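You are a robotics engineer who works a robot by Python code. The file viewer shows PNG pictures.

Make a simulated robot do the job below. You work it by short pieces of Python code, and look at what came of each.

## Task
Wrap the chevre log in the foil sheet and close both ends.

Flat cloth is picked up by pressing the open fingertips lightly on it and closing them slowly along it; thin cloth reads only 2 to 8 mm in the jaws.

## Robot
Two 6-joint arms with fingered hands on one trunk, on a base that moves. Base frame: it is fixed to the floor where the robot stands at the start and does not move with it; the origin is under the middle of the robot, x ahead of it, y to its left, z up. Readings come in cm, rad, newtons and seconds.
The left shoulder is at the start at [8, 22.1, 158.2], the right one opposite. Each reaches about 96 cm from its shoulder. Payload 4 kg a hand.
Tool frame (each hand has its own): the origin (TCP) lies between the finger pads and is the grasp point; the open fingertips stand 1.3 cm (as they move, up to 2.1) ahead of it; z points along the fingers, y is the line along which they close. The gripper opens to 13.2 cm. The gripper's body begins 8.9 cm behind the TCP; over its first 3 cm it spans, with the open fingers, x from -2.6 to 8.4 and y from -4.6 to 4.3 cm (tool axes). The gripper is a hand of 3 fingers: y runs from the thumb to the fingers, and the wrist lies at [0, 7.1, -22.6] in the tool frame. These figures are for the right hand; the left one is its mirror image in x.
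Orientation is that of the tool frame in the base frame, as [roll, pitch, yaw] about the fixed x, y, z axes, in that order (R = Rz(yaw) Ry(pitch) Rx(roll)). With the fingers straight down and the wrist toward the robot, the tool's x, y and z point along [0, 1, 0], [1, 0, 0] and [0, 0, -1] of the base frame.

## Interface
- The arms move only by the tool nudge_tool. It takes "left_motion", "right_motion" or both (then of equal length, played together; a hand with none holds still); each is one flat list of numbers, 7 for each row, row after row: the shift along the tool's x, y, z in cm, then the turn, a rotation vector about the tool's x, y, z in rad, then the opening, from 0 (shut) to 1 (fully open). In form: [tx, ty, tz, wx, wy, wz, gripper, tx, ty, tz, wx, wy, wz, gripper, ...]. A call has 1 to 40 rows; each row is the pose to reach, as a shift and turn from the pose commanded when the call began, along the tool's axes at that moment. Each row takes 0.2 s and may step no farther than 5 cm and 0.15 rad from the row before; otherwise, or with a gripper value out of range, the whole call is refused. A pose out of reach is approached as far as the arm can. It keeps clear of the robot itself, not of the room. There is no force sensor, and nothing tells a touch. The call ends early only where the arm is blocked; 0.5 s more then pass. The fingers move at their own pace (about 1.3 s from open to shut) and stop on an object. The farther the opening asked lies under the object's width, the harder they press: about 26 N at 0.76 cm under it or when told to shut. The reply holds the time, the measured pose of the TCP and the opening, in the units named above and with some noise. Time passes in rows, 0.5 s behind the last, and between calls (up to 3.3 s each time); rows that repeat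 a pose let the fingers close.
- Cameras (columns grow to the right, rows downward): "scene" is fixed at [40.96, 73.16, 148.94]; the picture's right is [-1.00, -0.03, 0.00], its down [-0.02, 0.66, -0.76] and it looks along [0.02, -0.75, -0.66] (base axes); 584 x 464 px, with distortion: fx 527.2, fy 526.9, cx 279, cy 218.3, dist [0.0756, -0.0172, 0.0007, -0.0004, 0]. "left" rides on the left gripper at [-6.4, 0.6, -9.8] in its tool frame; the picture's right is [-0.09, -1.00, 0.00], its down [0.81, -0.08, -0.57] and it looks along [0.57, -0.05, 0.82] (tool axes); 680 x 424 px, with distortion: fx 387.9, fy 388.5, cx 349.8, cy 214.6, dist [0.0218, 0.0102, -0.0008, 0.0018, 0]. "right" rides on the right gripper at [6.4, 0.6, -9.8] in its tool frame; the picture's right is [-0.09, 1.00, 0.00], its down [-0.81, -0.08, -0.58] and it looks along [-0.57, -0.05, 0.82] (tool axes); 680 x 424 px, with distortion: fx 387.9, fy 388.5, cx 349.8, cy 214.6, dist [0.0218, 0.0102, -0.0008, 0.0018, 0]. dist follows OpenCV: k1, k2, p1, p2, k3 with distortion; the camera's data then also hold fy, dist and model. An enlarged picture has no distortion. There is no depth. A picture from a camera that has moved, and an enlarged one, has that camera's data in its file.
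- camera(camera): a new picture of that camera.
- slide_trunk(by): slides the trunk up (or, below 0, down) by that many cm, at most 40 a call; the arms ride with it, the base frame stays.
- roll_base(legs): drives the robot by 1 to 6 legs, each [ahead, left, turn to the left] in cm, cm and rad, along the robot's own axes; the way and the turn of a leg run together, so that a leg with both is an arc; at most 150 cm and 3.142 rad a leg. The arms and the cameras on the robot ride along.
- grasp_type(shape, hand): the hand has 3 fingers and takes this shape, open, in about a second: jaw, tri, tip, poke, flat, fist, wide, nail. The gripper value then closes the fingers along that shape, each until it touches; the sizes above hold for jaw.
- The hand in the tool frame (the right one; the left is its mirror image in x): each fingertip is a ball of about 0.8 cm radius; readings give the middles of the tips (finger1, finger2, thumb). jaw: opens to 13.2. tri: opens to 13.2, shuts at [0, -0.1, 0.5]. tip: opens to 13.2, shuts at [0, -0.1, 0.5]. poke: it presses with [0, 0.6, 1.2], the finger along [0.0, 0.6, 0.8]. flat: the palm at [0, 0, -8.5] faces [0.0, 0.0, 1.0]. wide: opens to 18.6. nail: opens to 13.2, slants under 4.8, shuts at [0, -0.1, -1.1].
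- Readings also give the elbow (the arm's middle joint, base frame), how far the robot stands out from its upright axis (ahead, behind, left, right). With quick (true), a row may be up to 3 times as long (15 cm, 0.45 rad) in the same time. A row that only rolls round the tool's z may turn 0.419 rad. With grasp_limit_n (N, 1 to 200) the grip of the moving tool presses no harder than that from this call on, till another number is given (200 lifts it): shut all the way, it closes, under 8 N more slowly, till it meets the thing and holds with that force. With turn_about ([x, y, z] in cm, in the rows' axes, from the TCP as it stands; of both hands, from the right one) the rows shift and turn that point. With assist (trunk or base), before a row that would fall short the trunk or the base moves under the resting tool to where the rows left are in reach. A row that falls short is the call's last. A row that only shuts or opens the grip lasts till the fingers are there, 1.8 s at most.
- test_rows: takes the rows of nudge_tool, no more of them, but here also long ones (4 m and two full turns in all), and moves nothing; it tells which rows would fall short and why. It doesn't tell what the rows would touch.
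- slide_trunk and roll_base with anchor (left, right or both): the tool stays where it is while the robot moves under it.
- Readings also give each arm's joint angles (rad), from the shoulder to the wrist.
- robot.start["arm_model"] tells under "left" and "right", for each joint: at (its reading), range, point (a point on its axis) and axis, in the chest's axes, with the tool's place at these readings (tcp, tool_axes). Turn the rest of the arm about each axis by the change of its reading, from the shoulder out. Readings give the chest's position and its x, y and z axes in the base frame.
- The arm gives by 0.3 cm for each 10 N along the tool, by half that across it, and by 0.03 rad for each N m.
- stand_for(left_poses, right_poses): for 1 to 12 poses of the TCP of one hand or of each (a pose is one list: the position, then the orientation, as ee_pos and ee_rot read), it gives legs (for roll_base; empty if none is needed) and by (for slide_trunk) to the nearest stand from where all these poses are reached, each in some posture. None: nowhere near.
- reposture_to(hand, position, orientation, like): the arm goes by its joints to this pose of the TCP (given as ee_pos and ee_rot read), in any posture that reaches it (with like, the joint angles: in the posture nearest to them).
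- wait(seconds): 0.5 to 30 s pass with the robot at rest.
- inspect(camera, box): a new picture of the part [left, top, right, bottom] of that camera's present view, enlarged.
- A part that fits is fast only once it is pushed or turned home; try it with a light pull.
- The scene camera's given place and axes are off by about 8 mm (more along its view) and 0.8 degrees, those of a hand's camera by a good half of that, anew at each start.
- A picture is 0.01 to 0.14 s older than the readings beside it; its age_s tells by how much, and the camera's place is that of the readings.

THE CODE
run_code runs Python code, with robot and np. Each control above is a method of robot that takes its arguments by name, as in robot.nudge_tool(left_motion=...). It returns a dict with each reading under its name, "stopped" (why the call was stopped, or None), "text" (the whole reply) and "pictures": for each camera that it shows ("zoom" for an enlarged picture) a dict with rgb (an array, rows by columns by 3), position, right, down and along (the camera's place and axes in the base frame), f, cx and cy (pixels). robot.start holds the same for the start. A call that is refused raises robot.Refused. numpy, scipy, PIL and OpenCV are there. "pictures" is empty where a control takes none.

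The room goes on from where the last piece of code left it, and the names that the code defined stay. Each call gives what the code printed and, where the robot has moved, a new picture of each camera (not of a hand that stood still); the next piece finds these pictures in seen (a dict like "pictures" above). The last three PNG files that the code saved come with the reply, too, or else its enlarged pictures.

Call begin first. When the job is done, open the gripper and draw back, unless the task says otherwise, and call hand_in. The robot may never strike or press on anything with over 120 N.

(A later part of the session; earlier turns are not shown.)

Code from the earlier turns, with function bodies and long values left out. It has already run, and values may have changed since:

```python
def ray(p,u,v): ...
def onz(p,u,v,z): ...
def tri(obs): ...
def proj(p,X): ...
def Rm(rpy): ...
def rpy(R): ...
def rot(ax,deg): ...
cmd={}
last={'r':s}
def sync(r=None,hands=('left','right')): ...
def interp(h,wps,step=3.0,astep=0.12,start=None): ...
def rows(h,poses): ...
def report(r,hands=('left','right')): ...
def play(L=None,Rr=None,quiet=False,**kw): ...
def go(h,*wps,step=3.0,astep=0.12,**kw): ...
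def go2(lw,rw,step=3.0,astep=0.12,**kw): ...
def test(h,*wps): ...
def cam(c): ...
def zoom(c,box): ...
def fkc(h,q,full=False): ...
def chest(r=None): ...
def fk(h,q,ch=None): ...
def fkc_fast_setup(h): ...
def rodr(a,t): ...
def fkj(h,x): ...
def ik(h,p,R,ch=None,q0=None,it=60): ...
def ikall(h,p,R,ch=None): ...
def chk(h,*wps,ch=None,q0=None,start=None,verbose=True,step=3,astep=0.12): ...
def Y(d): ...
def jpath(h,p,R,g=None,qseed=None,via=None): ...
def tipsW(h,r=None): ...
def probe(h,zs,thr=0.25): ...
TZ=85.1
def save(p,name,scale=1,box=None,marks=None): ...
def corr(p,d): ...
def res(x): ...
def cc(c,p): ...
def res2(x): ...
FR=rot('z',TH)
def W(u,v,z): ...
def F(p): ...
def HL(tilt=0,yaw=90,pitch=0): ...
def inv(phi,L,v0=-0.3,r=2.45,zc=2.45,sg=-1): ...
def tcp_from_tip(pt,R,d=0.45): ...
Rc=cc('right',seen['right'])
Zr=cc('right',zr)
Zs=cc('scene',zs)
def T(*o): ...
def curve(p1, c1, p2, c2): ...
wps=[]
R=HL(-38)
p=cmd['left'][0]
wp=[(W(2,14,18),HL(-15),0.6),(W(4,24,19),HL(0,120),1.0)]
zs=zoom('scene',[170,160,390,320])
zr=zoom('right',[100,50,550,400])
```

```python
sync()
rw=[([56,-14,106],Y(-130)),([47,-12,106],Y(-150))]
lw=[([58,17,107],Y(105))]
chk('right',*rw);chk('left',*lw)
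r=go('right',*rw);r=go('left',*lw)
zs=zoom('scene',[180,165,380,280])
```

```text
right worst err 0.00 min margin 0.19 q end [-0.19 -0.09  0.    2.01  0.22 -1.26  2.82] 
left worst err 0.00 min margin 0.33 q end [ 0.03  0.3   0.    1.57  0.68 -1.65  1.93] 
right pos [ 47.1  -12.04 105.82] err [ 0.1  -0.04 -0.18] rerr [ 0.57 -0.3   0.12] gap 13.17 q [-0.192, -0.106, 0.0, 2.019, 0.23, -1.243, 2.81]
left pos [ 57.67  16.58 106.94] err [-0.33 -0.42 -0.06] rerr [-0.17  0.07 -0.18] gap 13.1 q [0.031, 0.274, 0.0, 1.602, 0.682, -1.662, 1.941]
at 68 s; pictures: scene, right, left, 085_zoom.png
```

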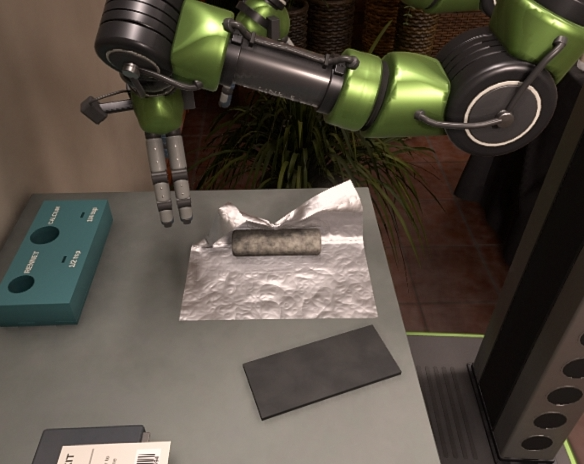

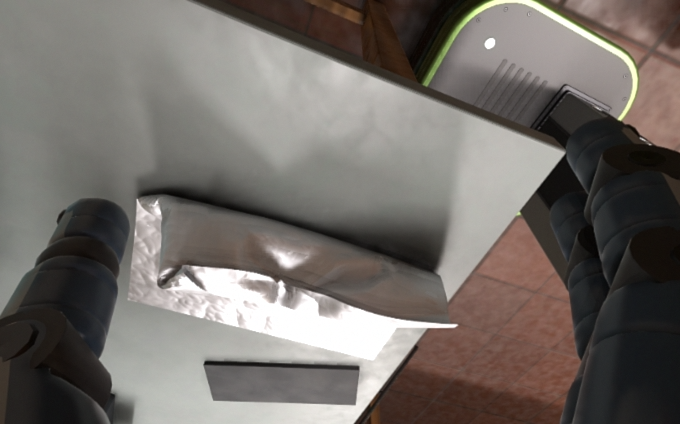

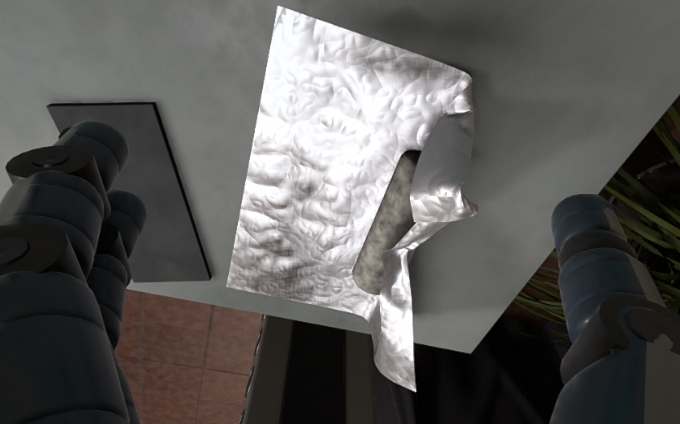

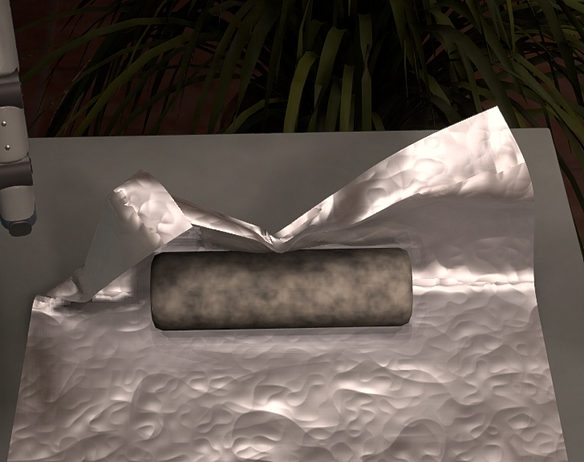

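```python
zl=zoom('left',[340,60,520,300]);zr=zoom('right',[110,170,470,370]);zs2=zoom('scene',[185,190,295,265])
Lc=cc('left',seen['left']);Rc=cc('right',seen['right']);Zs=cc('scene',zs)
print('near corner',T((Zs,497,106),(Lc,416,392),(Rc,458,325)))
```

```text
near corner (array([-12.48,  -5.69,  10.67]), [0.11, 0.12, 0.1])
at 68 s; pictures: 087_zoom.png, 088_zoom.png, 089_zoom.png
```

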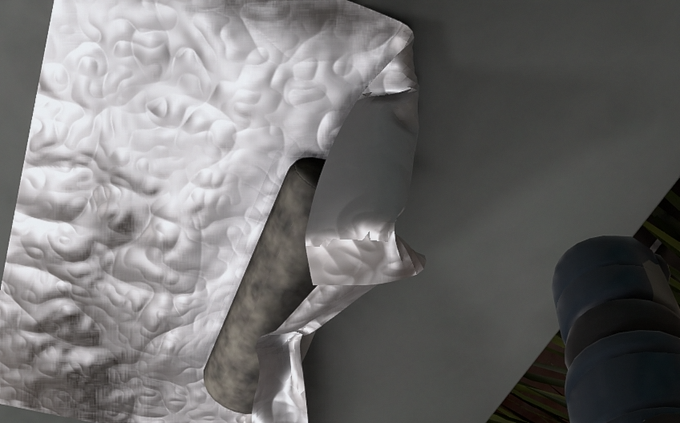

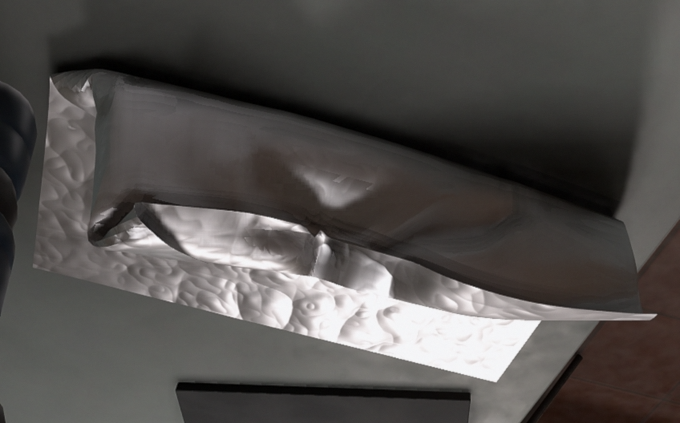

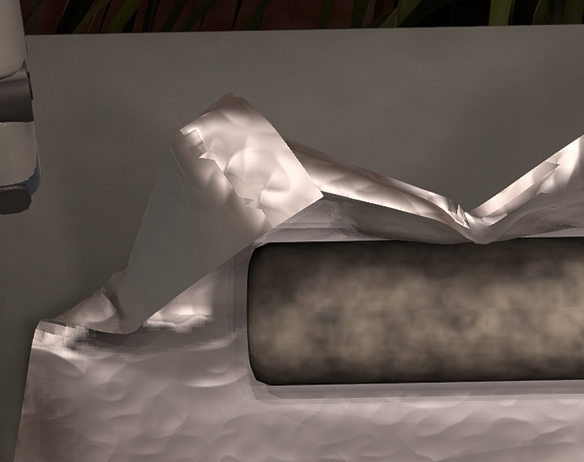

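```python
Z2=cc('scene',zs2);Zl=cc('left',zl);Zr=cc('right',zr)
print('far corner',T((Z2,324,196),(Zl,312,285)),T((Z2,324,196),(Zl,312,285),(Zr,192,257)))
print('P',T((Z2,231,93),(Zl,425,262),(Zr,135,203)))
print('Q',T((Z2,180,132),(Zl,395,238)),T((Z2,180,132),(Zr,92,238)))
print('K',T((Z2,38,322),(Zl,411,28),(Zr,50,77)))
print('pinch',T((Z2,480,242),(Zl,258,342),(Zr,318,277)),T((Z2,458,205),(Zl,297,336),(Zr,321,232)))
curve(Z2,[(135,330),(190,287),(265,232),(324,196)],Zl,[(362,95),(340,130),(320,180),(306,235),(312,285)])
print('near side edge')
curve(Zs,[(497,106),(516,145),(533,190),(535,240),(535,285)],Lc,[(416,392),(395,380),(376,362),(372,335),(366,318)])
print('near top edge')
curve(Zs,[(497,106),(450,128),(400,152),(350,182),(300,218)],Zr,[(657,315),(560,304),(500,293),(440,272),(390,255),(321,232)])
print('log',F(onz(Zs,152,290,87.45)),F(onz(Zs,412,287,87.45)), 'corners',F(onz(Lc,278,6,TZ)),F(onz(Lc,226,287,TZ)))
```

```text
far corner (array([5.11, 1.41, 8.13]), [0.02, 0.02]) (array([5.32, 1.22, 7.94]), [0.18, 0.33, 0.49])
P (array([ 8.1 , -2.35,  9.  ]), [0.13, 0.2, 0.18])
Q (array([9.32, 0.1 , 9.85]), [0.2, 0.2]) (array([ 9.51, -0.3 ,  9.32]), [0.01, 0.01])
K (array([14.74, -0.57,  1.03]), [0.17, 0.19, 0.09])
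pinch (array([0.24, 1.9 , 6.55]), [0.17, 0.11, 0.12]) (array([ 0.79, -0.23,  5.99]), [0.32, 0.33, 0.24])
(135, 330) [11.41  0.84  2.14] [0.01, 0.01]
(190, 287) [9.36 1.99 5.03] [0.03, 0.03]
(265, 232) [6.89 2.3  7.51] [0.03, 0.03]
(324, 196) [5.11 1.41 8.13] [0.02, 0.02]
near side edge
(497, 106) [-12.35  -5.57  10.75] [0.08, 0.08]
(516, 145) [-13.42  -4.08   9.14] [0.0, 0.0]
(533, 190) [-14.42  -2.67   6.93] [0.01, 0.01]
(535, 240) [-14.84  -2.29   3.42] [0.02, 0.02]
(535, 285) [-15.06  -1.69   0.36] [0.03, 0.03]
near top edge
(497, 106) [-12.45  -5.8   10.72] [0.06, 0.06]
(450, 128) [-9.56 -4.47 10.14] [0.02, 0.02]
(400, 152) [-6.62 -3.29  9.38] [0.02, 0.02]
(350, 182) [-3.78 -2.27  8.08] [0.02, 0.02]
(300, 218) [-0.86 -0.97  6.55] [0.01, 0.01]
log [7.77 0.3  2.35] [-7.36  0.46  2.35] corners [14.98 14.84  0.  ] [-15.02  15.27   0.  ]
at 68 s; pictures: none, as the robot has not moved
```

```python
def segd(a,b,c,d):
    t=np.linspace(0,1,15)[:,None];A=a+(b-a)*t;B=c+(d-c)*t
    return np.min(np.linalg.norm(A[:,None]-B[None],axis=2))
def caps(h,q,ch=None):
    p,R,pts=fk(h,q,ch);sx=1 if h=='right' else -1
    return {'up':(pts[1],pts[3],8),'fore':(pts[3],pts[5],7),'wr':(pts[5],p+R@[0,0,-12],6),'hand':(p+R@[0,0,-12],p+R@[0,0,-2],4.5),'cam':(p+R@[sx*3,0,-14],p+R@[sx*9,0.6,-12],2.5)}
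def clear(ql,qr,ch=None):
    A=caps('left',ql,ch);B=caps('right',qr,ch)
    return min((round(float(segd(a[0],a[1],b[0],b[1])-a[2]-b[2]),1),k,l) for k,a in A.items() for l,b in B.items())
def lowest(h,q,ch=None):
    return min((round(float(min(a[0][2],a[1][2])-a[2]-TZ),1),k) for k,a in caps(h,q,ch).items() if k!='hand')
def chk2(lw,rw):
    ql=last['r']['left_joint angles'];qr=last['r']['right_joint angles'];sl=cmd['left'];sr=cmd['right']
    for a,b in zip(lw,rw):
        ql,wl=chk('left',a,q0=ql,start=sl,verbose=False);qr,wr=chk('right',b,q0=qr,start=sr,verbose=False)
        sl=interp('left',[a],start=sl)[-1];sr=interp('right',[b],start=sr)[-1]
        print('L e%.2f m%.2f'%wl,'R e%.2f m%.2f'%wr,clear(ql,qr),lowest('left',ql),lowest('right',qr))
def TP(u,v,z,tilt,yaw,g,back=0,pitch=0):
    R=HL(tilt,yaw,pitch);return (tcp_from_tip(W(u,v,z),R)-R[:,2]*back,R,g)
lw=[TP(-4,6,17,0,110,0.6),TP(-11.6,-3.8,9.2,15,90,0.38,6),TP(-11.6,-3.8,9.2,15,90,0.38),TP(-12.5,-2,10.6,-5,90,0),TP(-12.8,1.8,9.7,-30,90,0),TP(-12.8,4.3,7.5,-55,90,0),TP(-12.8,4.9,5.8,-65,90,0)]
rw=[TP(8.3,-12,17,0,-110,0.6),TP(8.3,-0.2,8,5,-90,0.5,6),TP(8.3,-0.2,8,5,-90,0.5),TP(9,-0.2,8,0,-90,0),TP(9.8,0.8,7.6,-20,-90,0),TP(10,2.1,6.5,-40,-90,0),TP(10,2.5,5.5,-50,-90,0)]
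chk2(lw,rw)
```

```text
L e0.00 m0.37 R e0.00 m0.29 (9.8, 'wr', 'wr') (23.4, 'wr') (23.5, 'wr')
L e0.00 m0.52 R e0.00 m0.61 (-2.3, 'wr', 'fore') (21.0, 'wr') (20.4, 'wr')
L e0.00 m0.60 R e0.00 m0.72 (-1.0, 'fore', 'fore') (15.2, 'wr') (14.4, 'wr')
L e0.00 m0.65 R e0.00 m0.80 (4.1, 'cam', 'wr') (17.0, 'wr') (14.5, 'wr')
L e0.01 m0.43 R e0.01 m0.70 (5.6, 'cam', 'wr') (14.5, 'wr') (13.3, 'wr')
L e0.00 m0.04 R e3.34 m0.45 (5.2, 'cam', 'wr') (7.9, 'fore') (12.5, 'wr')
L e2.32 m0.00 R e6.49 m0.50 (6.3, 'cam', 'wr') (2.1, 'fore') (12.1, 'wr')
at 68 s; pictures: none, as the robot has not moved
```

```python
lw=[TP(-4,6,17,0,110,0.6),TP(-11.6,-4.0,9.3,0,90,0.45,6),TP(-11.6,-4.0,9.3,0,90,0.45),TP(-12.5,-2,10.6,-12,90,0),TP(-12.8,1.8,9.7,-30,90,0),TP(-12.8,4.3,7.5,-45,90,0),TP(-12.8,4.9,5.8,-50,90,0)]
rw=[TP(8.3,-12,17,0,-110,0.6),TP(8.3,-0.2,8,15,-90,0.5,6),TP(8.3,-0.2,8,15,-90,0.5),TP(9,-0.2,8,8,-90,0),TP(9.8,0.8,7.6,-8,-90,0),TP(10,2.1,6.5,-22,-90,0),TP(10,2.5,5.5,-28,-90,0)]
chk2(lw,rw)
```

```text
L e0.00 m0.37 R e0.00 m0.29 (9.8, 'wr', 'wr') (23.4, 'wr') (23.5, 'wr')
L e0.00 m0.53 R e0.00 m0.62 (2.7, 'cam', 'wr') (21.7, 'wr') (19.8, 'wr')
L e0.00 m0.63 R e0.00 m0.71 (2.5, 'cam', 'wr') (15.8, 'wr') (14.0, 'wr')
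L e0.00 m0.67 R e0.00 m0.79 (4.6, 'cam', 'wr') (16.8, 'wr') (14.3, 'wr')
L e0.01 m0.43 R e0.00 m0.81 (6.4, 'cam', 'wr') (14.5, 'wr') (13.9, 'wr')
L e0.00 m0.16 R e0.01 m0.47 (7.0, 'cam', 'wr') (10.3, 'wr') (12.0, 'wr')
L e0.00 m0.09 R e1.33 m0.49 (6.7, 'cam', 'wr') (7.8, 'wr') (11.6, 'wr')
at 68 s; pictures: none, as the robot has not moved
```

```python
r=go2(lw[:2],rw[:2],step=2.5)
```

```text
left pos [ 32.84   1.78 100.6 ] err [-0.13 -0.3  -0.25] rerr [-0.07 -0.35 -0.01] gap 5.83 q [-0.501, -0.284, 0.0, 2.032, 0.588, -1.36, 2.122]
right pos [52.55  5.31 99.02] err [-0.15 -0.15 -0.31] rerr [0.56 0.09 0.18] gap 6.62 q [-0.312, 0.258, 0.0, 1.312, 0.956, -1.367, 1.712]
at 72 s; pictures: scene, right, left
```

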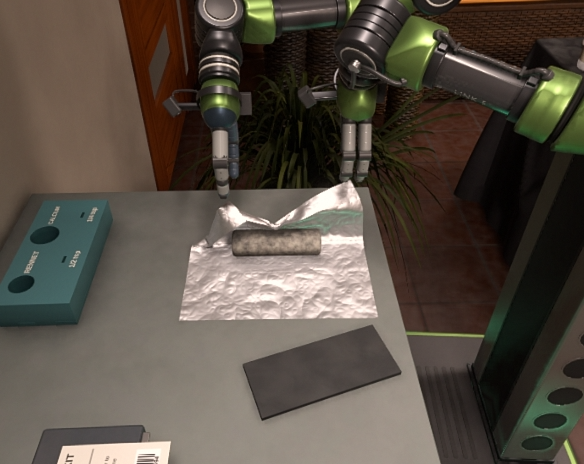

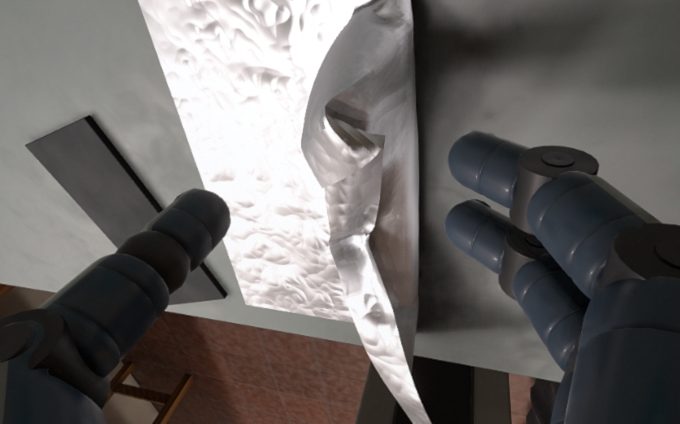

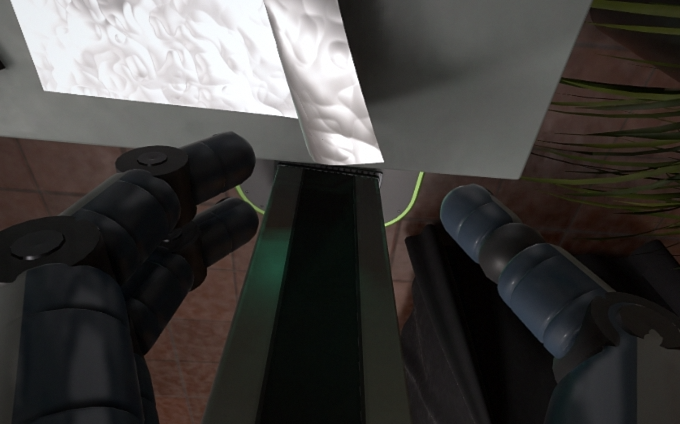

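```python
r=go2(lw[2:3],rw[2:3],step=1.2)
print(F(tipsW('left')),F(tipsW('right')))
```

```text
left pos [32.86  1.84 94.68] err [-0.11 -0.24 -0.17] rerr [-0.25 -0.25 -0.07] gap 5.87 q [-0.499, -0.279, 0.0, 1.854, 0.62, -1.218, 2.018]
right pos [52.52  7.07 93.48] err [-0.08  0.06 -0.05] rerr [0.49 0.2  0.24] gap 6.62 q [-0.346, 0.311, 0.0, 1.07, 0.997, -1.234, 1.571]
[[-10.55  -0.47   9.09]
 [-12.84  -0.48   9.17]
 [-11.77  -7.98   9.26]] [[ 9.42 -4.01  6.79]
 [ 7.08 -4.    6.71]
 [ 8.15  3.94  9.13]]
at 73 s; pictures: scene, right, left
```

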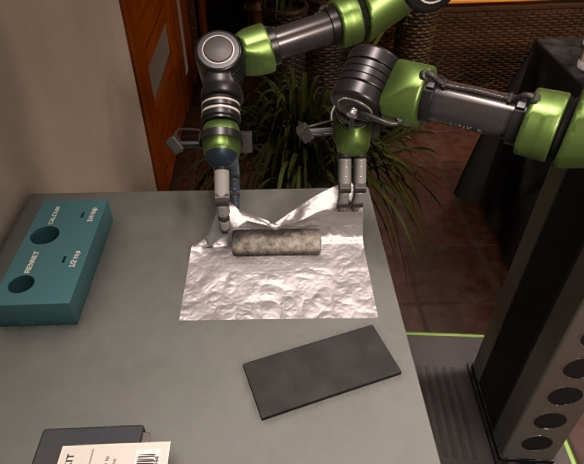

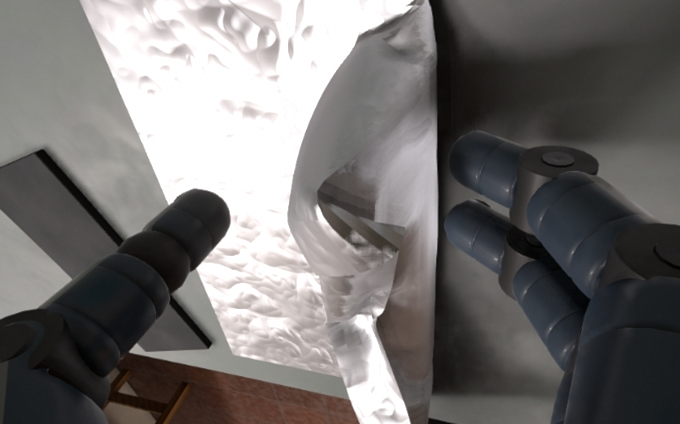

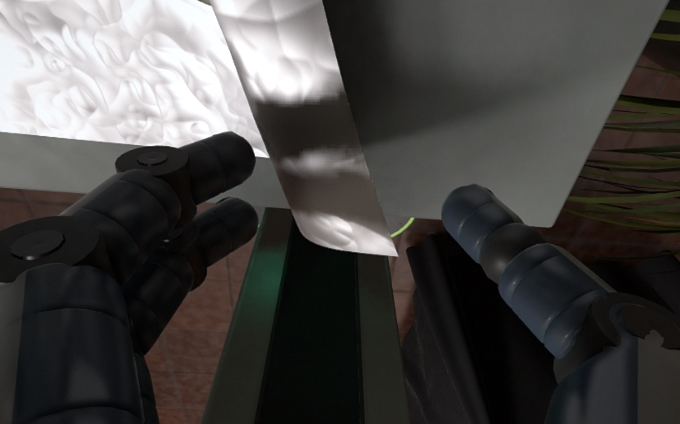

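```python
a=TP(-11.4,-3.4,8.9,0,90,0.45);b=TP(8.4,0.0,7.9,12,-90,0.5)
go2([a],[b],quiet=True)
r=go2([(None,None,0,10),(None,None,0,4)],[(None,None,0,10),(None,None,0,4)],grasp_limit_n=8)
print(F(tipsW('left')),F(tipsW('right')))
zs=zoom('scene',[180,165,380,280])
```

```text
left pos [33.12  2.34 94.25] err [-0.02 -0.35 -0.2 ] rerr [-0.25 -0.25 -0.07] gap 0.51 q [-0.478, -0.279, 0.0, 1.841, 0.628, -1.22, 1.991]
right pos [52.42  7.29 93.24] err [-0.27  0.06 -0.2 ] rerr [ 0.53 -0.14  0.18] gap 0.66 q [-0.372, 0.316, 0.0, 1.08, 0.935, -1.218, 1.611]
[[-10.25  -3.15   8.86]
 [-12.69  -3.15   8.83]
 [-11.49  -4.25   9.02]] [[ 9.34 -0.72  7.69]
 [ 6.92 -0.75  7.64]
 [ 8.08  0.61  8.24]]
at 80 s; pictures: scene, right, left, 096_zoom.png
```

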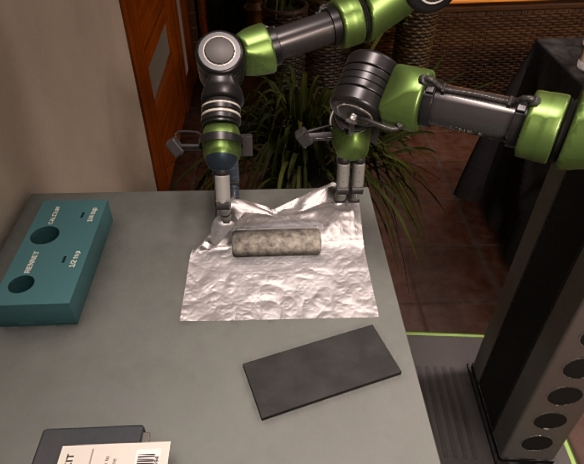

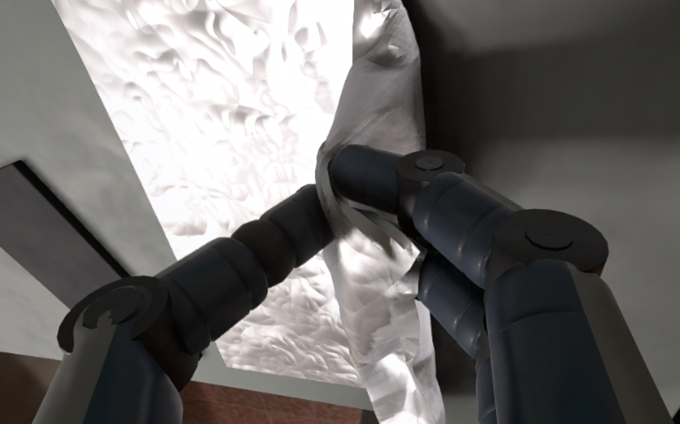

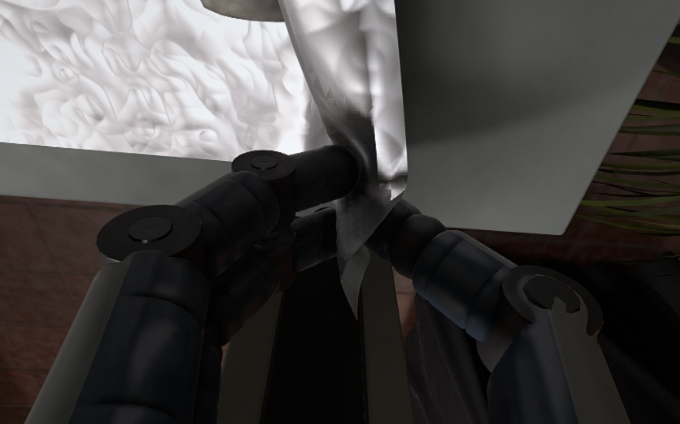

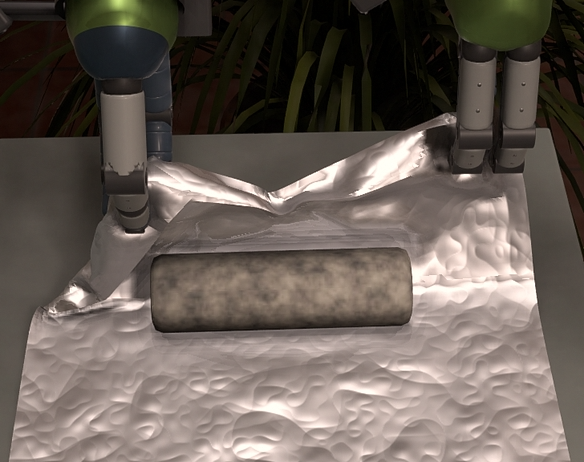

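```python
r=go2([TP(-12.0,-1.6,9.9,-10,90,0)+(8,),TP(-12.3,1.4,9.3,-24,90,0)+(8,)],[TP(9.2,0,8.2,6,-90,0)+(8,),TP(9.9,1.0,7.9,-6,-90,0)+(8,)])
print(F(tipsW('left')),F(tipsW('right')))
zs=zoom('scene',[180,165,380,280])
```

```text
left pos [31.8   7.38 94.61] err [-0.12 -0.23 -0.2 ] rerr [-0.15 -0.07 -0.13] gap 0.5 q [0.035, -0.379, 0.0, 1.784, 1.126, -1.475, 1.431]
right pos [54.1   8.64 93.41] err [-0.01  0.17 -0.04] rerr [ 0.58 -0.02  0.3 ] gap 0.66 q [-0.508, 0.45, 0.0, 0.951, 0.586, -1.185, 1.848]
[[-11.25   1.79   9.  ]
 [-13.62   1.8    8.88]
 [-12.42   0.7    9.65]] [[11.06  0.51  8.15]
 [ 8.68  0.37  8.06]
 [ 9.84  1.85  8.21]]
at 83 s; pictures: scene, right, left, 099_zoom.png
```

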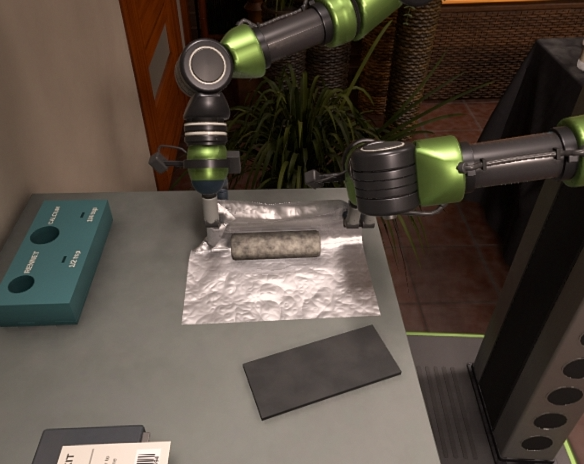

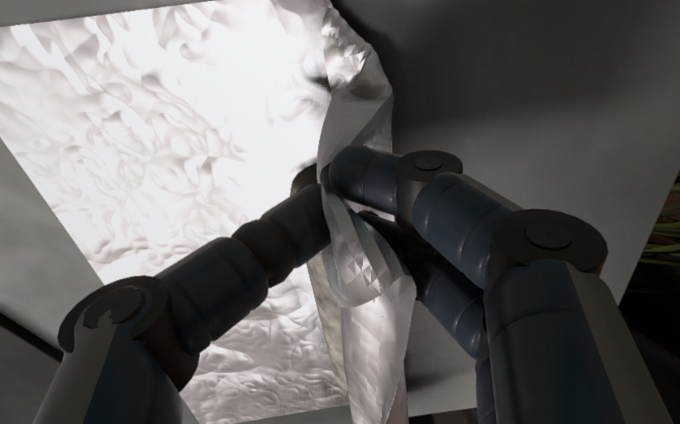

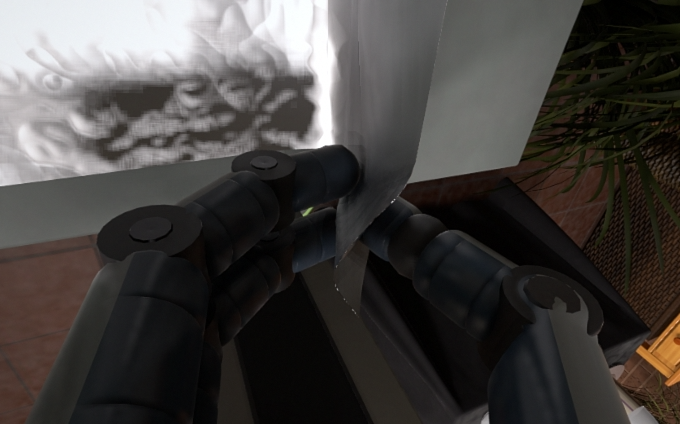

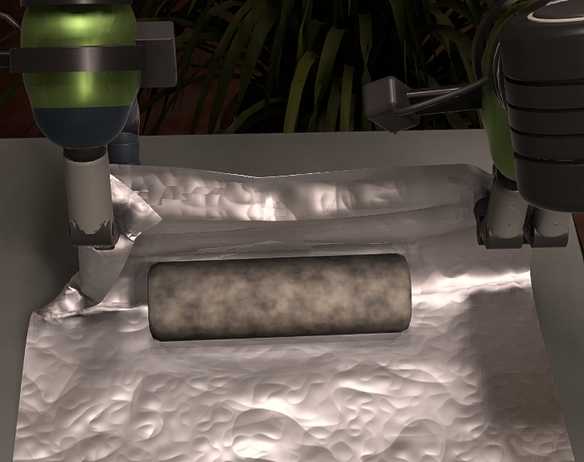

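```python
lw=[TP(-12.4,3.6,8.2,-36,90,0)+(6,),TP(-12.4,5.2,6.7,-45,90,0)+(6,),TP(-12.4,6.0,5.0,-48,90,0)+(6,)]
rw=[TP(10.1,2.6,7.2,-15,-90,0)+(6,),TP(10.1,3.8,6.1,-22,-90,0)+(6,),TP(10.1,4.6,4.9,-24,-90,0)+(6,)]
chk2(lw,rw)
r=go2(lw,rw)
print(F(tipsW('left')),F(tipsW('right')),r['chest position'])
zs=zoom('scene',[180,165,380,280])
```

```text
L e0.00 m0.30 R e0.02 m0.68 (6.2, 'cam', 'wr') (12.3, 'wr') (13.2, 'wr')
L e0.00 m0.14 R e0.16 m0.18 (6.4, 'cam', 'wr') (9.5, 'wr') (11.7, 'wr')
L e0.01 m0.10 R e2.30 m0.05 (6.4, 'cam', 'wr') (7.3, 'wr') (11.3, 'wr')
left pos [31.46 11.68 91.45] err [-0.07 -0.66  1.05] rerr [ 2.12  0.25 -0.13] gap 0.51 q [0.447, -0.22, 0.0, 1.328, 1.325, -1.88, 1.054]
right pos [53.96 11.71 91.47] err [-0.12 -0.5   1.06] rerr [ 2.14  0.08 -0.05] gap 0.65 q [-0.66, 0.869, 0.0, 0.127, 0.349, -0.841, 1.953]
[[-11.32   5.88   5.72]
 [-13.69   5.84   5.61]
 [-12.47   5.32   6.62]] [[11.11  3.56  6.42]
 [ 8.8   3.57  6.35]
 [ 9.98  4.78  6.07]] [0.3, 0.2, 158.33]
at 87 s; pictures: scene, right, left, 102_zoom.png
```

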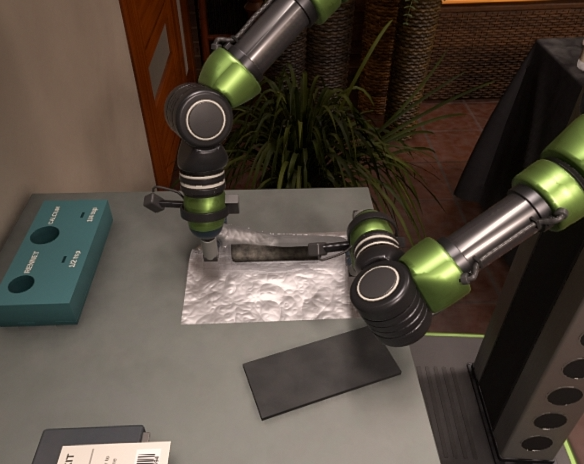

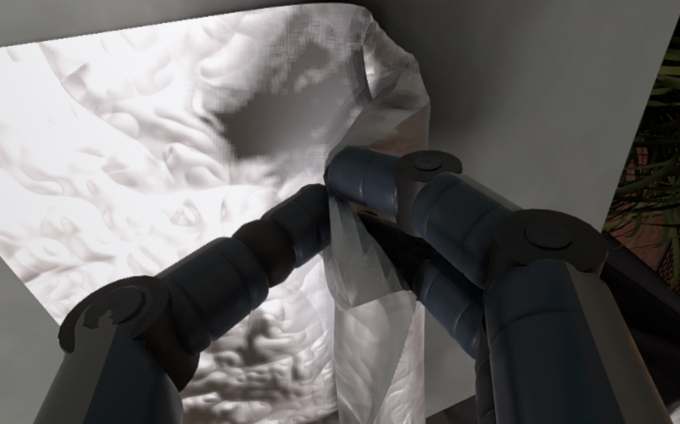

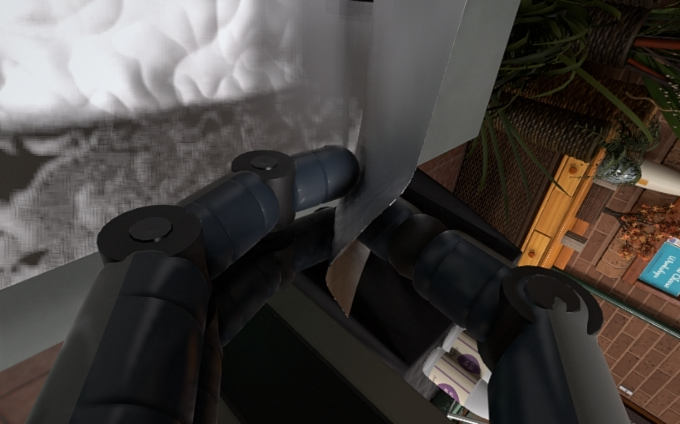

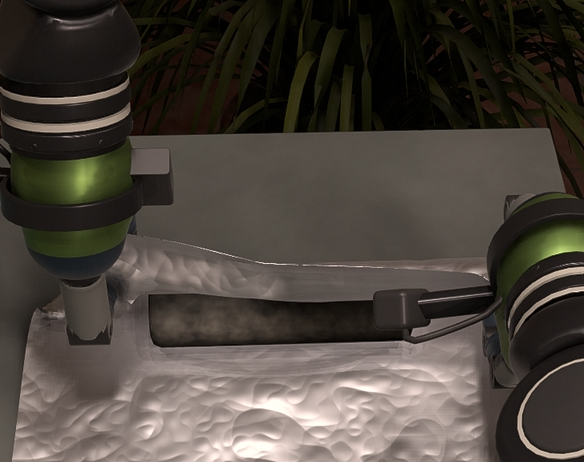

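```python
print(r['text']);print([k for k in r])
sync()
```

```text
t: 87.0
left_ee_pos: [31.46, 11.68, 91.45]
left_ee_rot: [-2.341, -0.002, -3.081]
left_finger_gap: 0.51
left_shape: jaw
left_fingertips: [[-1.19, 0.6, 0.29], [1.18, 0.65, 0.4], [-0.04, -0.44, 0.07]]
left_joint angles: [0.447, -0.22, 0.0, 1.328, 1.325, -1.88, 1.054]
left_elbow: [3.45, 20.17, 121.01]
right_ee_pos: [53.96, 11.71, 91.47]
right_ee_rot: [2.76, -0.001, 0.062]
right_finger_gap: 0.65
right_shape: jaw
right_fingertips: [[1.16, 0.7, 0.23], [-1.15, 0.66, 0.29], [0.03, -0.56, 0.1]]
right_joint angles: [-0.66, 0.869, 0.0, 0.127, 0.349, -0.841, 1.953]
right_elbow: [32.69, -3.15, 136.87]
right hand out of reach, approached as far as the arm can: row 14 (row 14: the arm is stretched; short by 0.4 cm and 0.0 rad)
left joints allow a turn about the tool's z of: [0.175, -1.047]
right joints allow a turn about the tool's z of: [0.0, 0.0]
trunk travel left (down, up): [-83.4, 0.6]
robot x, y, heading: [0.18, 0.03, 0.001]
stands out: [62.6, 29.0, 37.4, 32.0]
chest position: [0.3, 0.2, 158.33]
chest axes: [[1.0, 0.0, -0.002], [0.0, 1.0, -0.0011], [0.002, 0.0011, 1.0]]
['stopped', 'text', 't', 'left_ee_pos', 'left_ee_rot', 'left_finger_gap', 'left_shape', 'left_fingertips', 'left_joint angles', 'left_elbow', 'right_ee_pos', 'right_ee_rot', 'right_finger_gap', 'right_shape', 'right_fingertips', 'right_joint angles', 'right_elbow', 'right hand out of reach, approached as far as the arm can', "left joints allow a turn about the tool's z of", "right joints allow a turn about the tool's z of", 'trunk travel left (down, up)', 'robot x, y, heading', 'stands out', 'chest position', 'chest axes', 'pictures']
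at 87 s; pictures: none, as the robot has not moved
```

```python
def play(L=None,Rr=None,quiet=False,**kw):
    P={}
    if L: P['left']=list(L)
    if Rr: P['right']=list(Rr)
    n=max(len(v) for v in P.values())
    for h in P: P[h]+= [P[h][-1]]*(n-len(P[h]))
    for i in range(0,n,40):
        a={h+'_motion':rows(h,P[h][i:i+40]) for h in P}
        r=robot.nudge_tool(**a,**kw);last['r']=r
        odd=[(k,v) for k,v in r.items() if 'reach' in k or 'short' in k or 'block' in k]
        if r['stopped'] or odd:
            print('STOPPED:',r['stopped'],odd)
            for h in P: cmd[h][2]=P[h][i:i+40][-1][2]
            sync(r,tuple(P));r['bad']=True;break
        for h in P: cmd[h]=list(P[h][i:i+40][-1])
    if not quiet: report(r,tuple(P))
    return r
def back(h,d,g=None): return (cmd[h][0]-cmd[h][1][:,2]*d,None,g)
r=go2([(None,None,0.25,5),(None,None,0.25,2)],[(None,None,0.25,5),(None,None,0.25,2)])
r=go2([back('left',5)+(6,)],[(cmd['right'][0]+FR@[0.8,1,5],None,None,6)])
lw=[TP(-8,12,16,-20,95,0.6),([58,17,107],Y(105),1.0)]
rw=[TP(10,-4,18,0,-110,0.6),([47,-12,106],Y(-145),1.0)]
chk2(lw,rw)
r=go2(lw[:1],rw[:1]);r=go('right',rw[1]);r=go('left',lw[1])
zs=zoom('scene',[180,185,380,300]);zl=zoom('left',[300,40,520,340])
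```

```text
left pos [31.44 11.69 91.44] err [-0.02  0.01 -0.01] rerr [0. 0. 0.] gap 3.25 q [0.447, -0.222, 0.0, 1.33, 1.325, -1.88, 1.054]
right pos [53.98 11.71 91.47] err [0.02 0.   0.  ] rerr [0. 0. 0.] gap 3.31 q [-0.66, 0.869, 0.0, 0.129, 0.349, -0.843, 1.953]
STOPPED: None [('left hand out of reach, approached as far as the arm can', 'row 6 (row 6: joint 5 at its end (1 is at the shoulder); short by 0.5 cm and 0.0 rad)')]
left pos [31.48 15.01 94.4 ] err [0. 0. 0.] rerr [0. 0. 0.] gap 3.25 q [0.562, -0.227, 0.0, 1.436, 1.306, -2.009, 1.133]
right pos [54.61 12.45 96.58] err [0. 0. 0.] rerr [0. 0. 0.] gap 3.31 q [-0.665, 0.661, 0.0, 0.705, 0.278, -1.192, 2.089]
L e0.00 m0.06 R e0.02 m0.69 (15.1, 'cam', 'wr') (21.7, 'wr') (24.5, 'wr')
L e0.00 m0.22 R e0.00 m0.29 (19.0, 'wr', 'wr') (27.9, 'wr') (26.9, 'wr')
left pos [ 35.28  18.26 101.56] err [-0.27 -0.17  0.04] rerr [-0.15 -0.07 -0.07] gap 7.97 q [0.389, -0.279, 0.0, 1.941, 1.054, -1.84, 1.552]
right pos [ 54.65   3.42 103.12] err [ 0.12 -0.02 -0.43] rerr [-0.05 -0.05  0.01] gap 7.92 q [-0.398, 0.276, 0.0, 1.484, 0.539, -1.309, 2.232]
right pos [ 47.05 -11.54 105.96] err [ 0.05  0.46 -0.04] rerr [ 0.03 -0.44  0.05] gap 13.17 q [-0.195, -0.098, 0.0, 2.016, 0.274, -1.269, 2.731]
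left pos [ 57.99  16.75 107.08] err [-0.01 -0.25  0.08] rerr [-0.21 -0.23  0.05] gap 13.12 q [0.031, 0.279, 0.0, 1.597, 0.681, -1.655, 1.937]
at 99 s; pictures: scene, right, left, 109_zoom.png, 110_zoom.png
```

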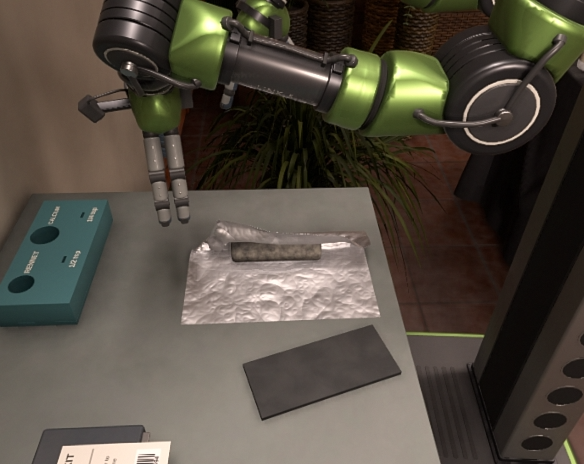

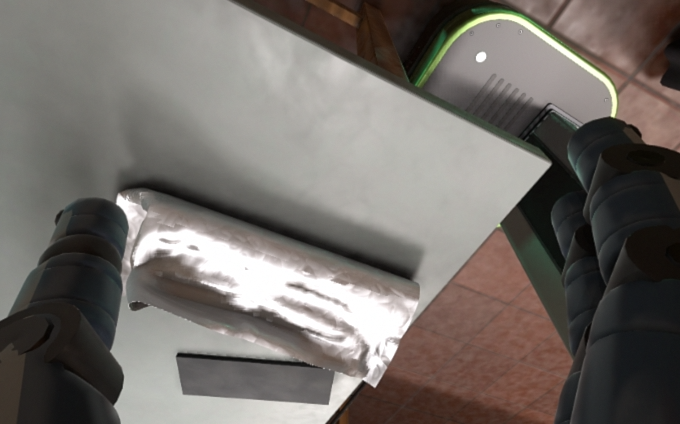

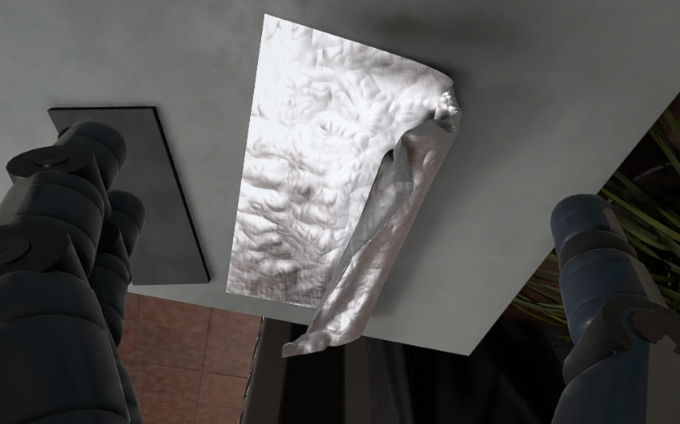

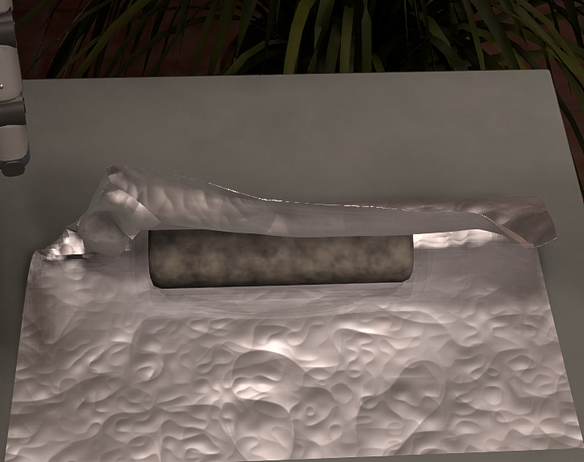

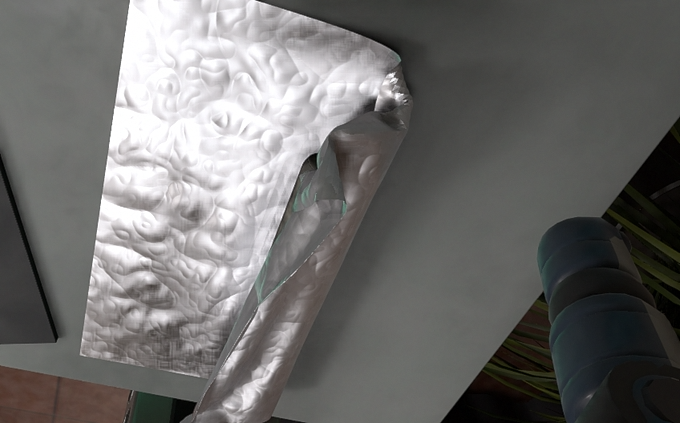

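```python
Lc=cc('left',seen['left']);Rc=cc('right',seen['right']);Zs=cc('scene',zs);Zl=cc('left',zl)
curve(Zs,[(112,167),(160,173),(210,184),(265,200),(330,205),(400,209),(480,214),(535,248)],Rc,[(131,300),(150,305),(200,323),(250,341),(300,358),(350,373),(374,387)])
print(T((Zs,535,248),(Lc,282,357),(Rc,374,387)))
# log front silhouette (tangent) -> axis v
def tangent_v(p,u,v,r=2.3,zc=2.4,side=1):
    o,d=ray(p,u,v);o=F(o);d=d@FR
    n=np.array([-d[2],d[1]]);n/=np.linalg.norm(n);n*=np.sign(n[0])
    v0=(n@o[1:]-side*r-n[1]*zc)/n[0]
    t=((np.array([v0,zc])-o[1:])@d[1:])/(d[1:]@d[1:]);return np.array([o[0]+t*d[0],v0])
print([tangent_v(Zs,*uv) for uv in [(165,287),(280,284),(400,282)]])
print('corners',F(onz(Lc,265,13,TZ)),F(onz(Lc,225,292,TZ)))
```

```text
(112, 167) [9.35 3.03 9.67] [0.0, 0.0]
(160, 173) [6.78 3.38 9.49] [0.01, 0.01]
(210, 184) [4.13 4.03 9.21] [0.04, 0.04]
(265, 200) [1.24 4.91 8.77] [0.07, 0.07]
(330, 205) [-2.34  5.3   8.7 ] [0.07, 0.07]
(400, 209) [-5.99  5.63  8.61] [0.01, 0.01]
(480, 214) [-10.2    5.95   8.43] [0.01, 0.01]
(535, 248) [-12.97   7.72   7.58] [0.02, 0.02]
(array([-13.53,   7.59,   7.97]), [0.71, 0.24, 0.51])
[array([6.99, 1.66]), array([0.39, 1.6 ]), array([-6.51,  1.62])]
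corners [14.77 15.57  0.  ] [-15.24  15.1    0.  ]
at 99 s; pictures: none, as the robot has not moved
```

```python
def GP(u,vf,vt,z,tilt=0,yaw=90):
    # tip centres of finger side / thumb side at given v
    g=(abs(vf-vt)-1.65)/13.2
    return TP(u,(vf+vt)/2,z,tilt,yaw,g)
sync()
wp=[GP(0,-1,-7,14),GP(0,-1,-7,6.8),GP(0,2.6,-3.6,6.6)+(6,),GP(0,5.2,-2.2,5.8)+(6,),GP(0,5.8,-2.3,4.3)+(5,)]
chk('left',*wp)
r=go('left',*wp,step=2)
print(F(tipsW('left')))
zs=zoom('scene',[180,185,380,300]);zr=zoom('right',[100,160,440,400])
```

```text
left worst err 0.01 min margin 0.37 q end [-0.17 -0.02  0.    1.46  0.7  -1.32  1.67] 
left pos [44.04  8.57 89.86] err [-0.15  0.02  0.01] rerr [ 0.21 -0.04  0.04] gap 6.36 q [-0.183, -0.033, 0.0, 1.48, 0.695, -1.316, 1.682]
[[ 1.02  5.63  4.26]
 [-1.32  5.75  4.32]
 [-0.13 -2.33  4.34]]
at 106 s; pictures: scene, left, 113_zoom.png, 114_zoom.png
```

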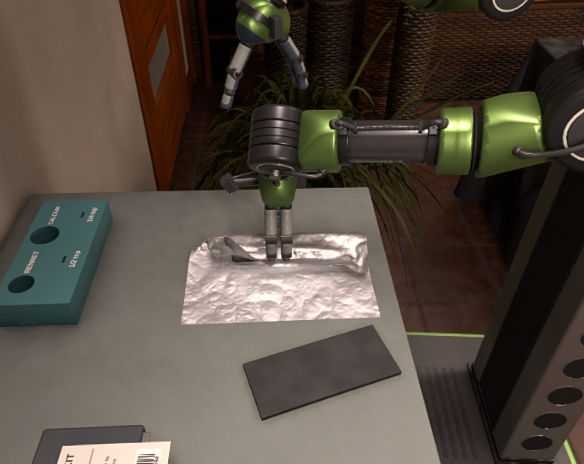

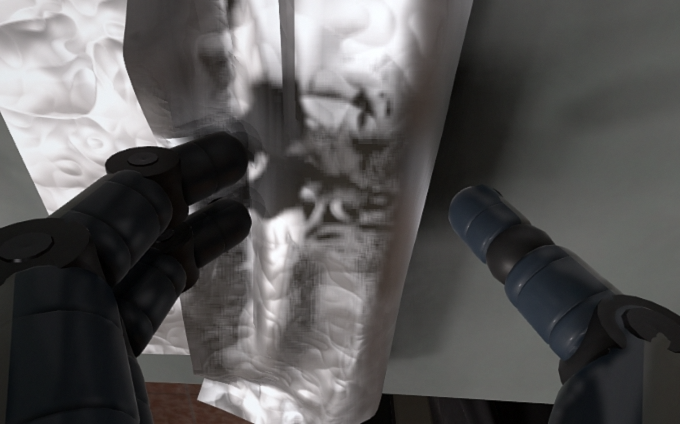

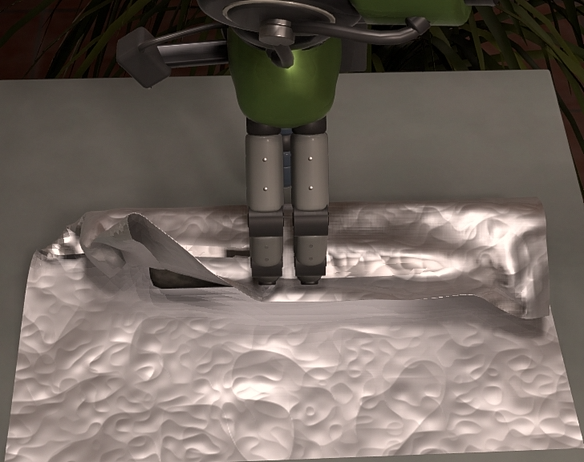

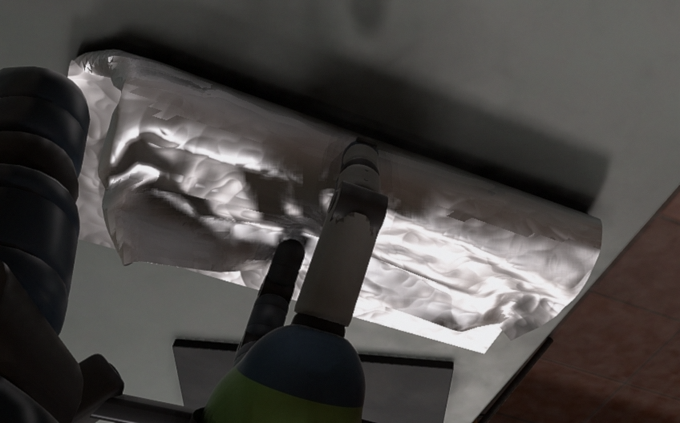

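```python
zl=zoom('left',[200,0,400,170]);zs=zoom('scene',[205,230,305,285])
```

```text
at 106 s; pictures: 116_zoom.png, 117_zoom.png
```

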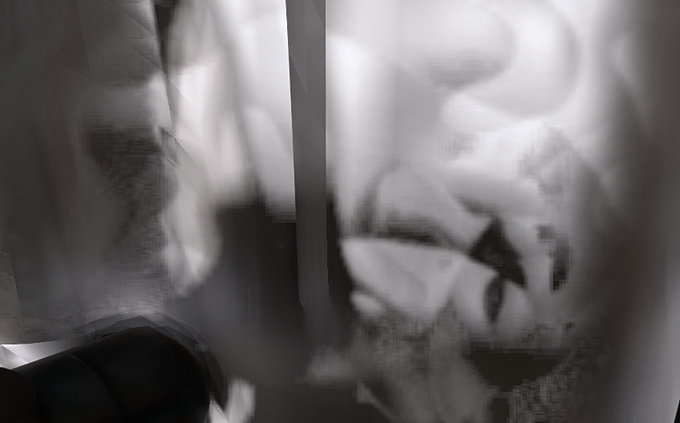

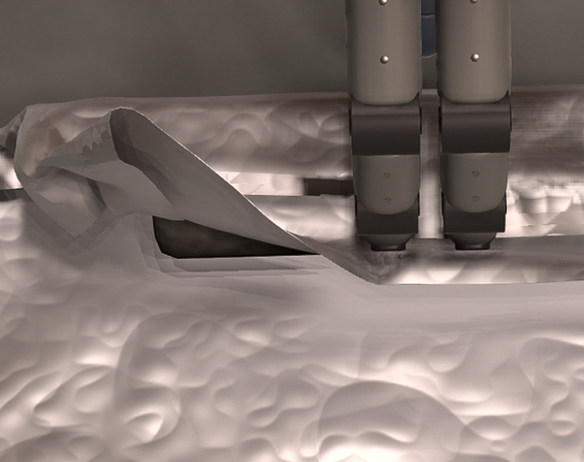

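```python
r=go('left',GP(0,5.6,-2.3,2.9)+(4,),GP(0,5.3,-2.1,1.8)+(4,),grasp_limit_n=4)
r=go('left',(None,None,0.2,6),(None,None,0.2,3))
print(F(tipsW('left')))
zs=zoom('scene',[180,205,380,320])
```

```text
left pos [44.11  8.67 87.38] err [-0.09  0.27  0.03] rerr [ 0.32 -0.04 -0.01] gap 5.79 q [-0.182, -0.014, 0.0, 1.382, 0.71, -1.258, 1.628]
left pos [44.11  8.68 87.37] err [-0.09  0.28  0.02] rerr [ 0.32 -0.04 -0.01] gap 4.76 q [-0.183, -0.014, 0.0, 1.382, 0.709, -1.257, 1.628]
[[ 1.19  5.03  1.75]
 [-1.26  4.89  1.77]
 [-0.12 -1.45  1.85]]
at 110 s; pictures: scene, left, 120_zoom.png
```

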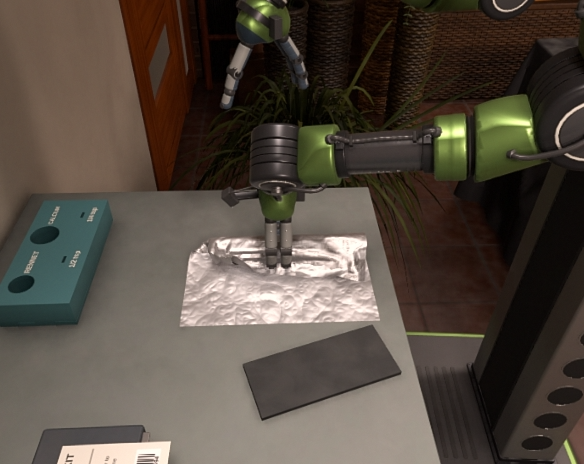

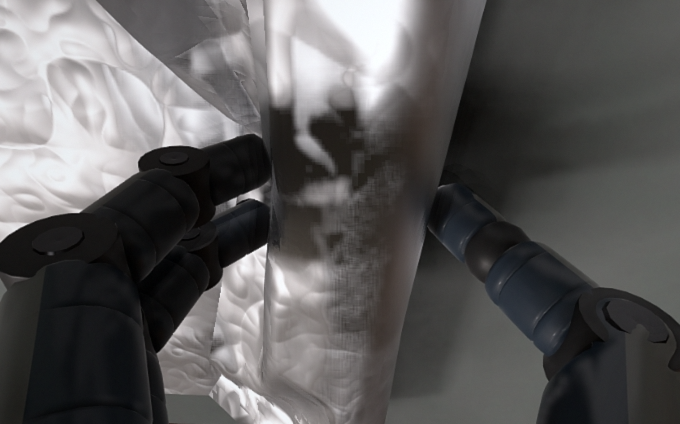

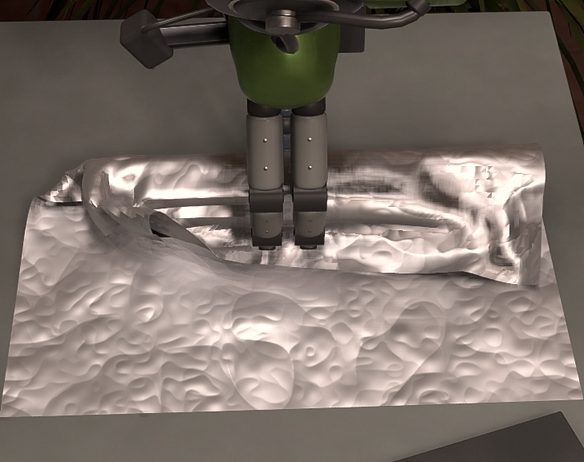

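```python
r=go('left',GP(0,5.3,-2.0,1.9)+(3,),GP(0,5.6,-2.3,4),GP(0,5.6,-2.3,10),GP(9,5.6,-2.3,14),step=1.5)
zs=zoom('scene',[180,205,380,320]);zr=zoom('right',[100,160,440,400])
```

```text
left pos [53.11  9.32 99.57] err [-0.07  0.31  0.02] rerr [ 0.32  0.08 -0.01] gap 6.21 q [-0.131, 0.178, 0.0, 1.515, 0.679, -1.541, 1.796]
at 114 s; pictures: scene, left, 123_zoom.png, 124_zoom.png
```

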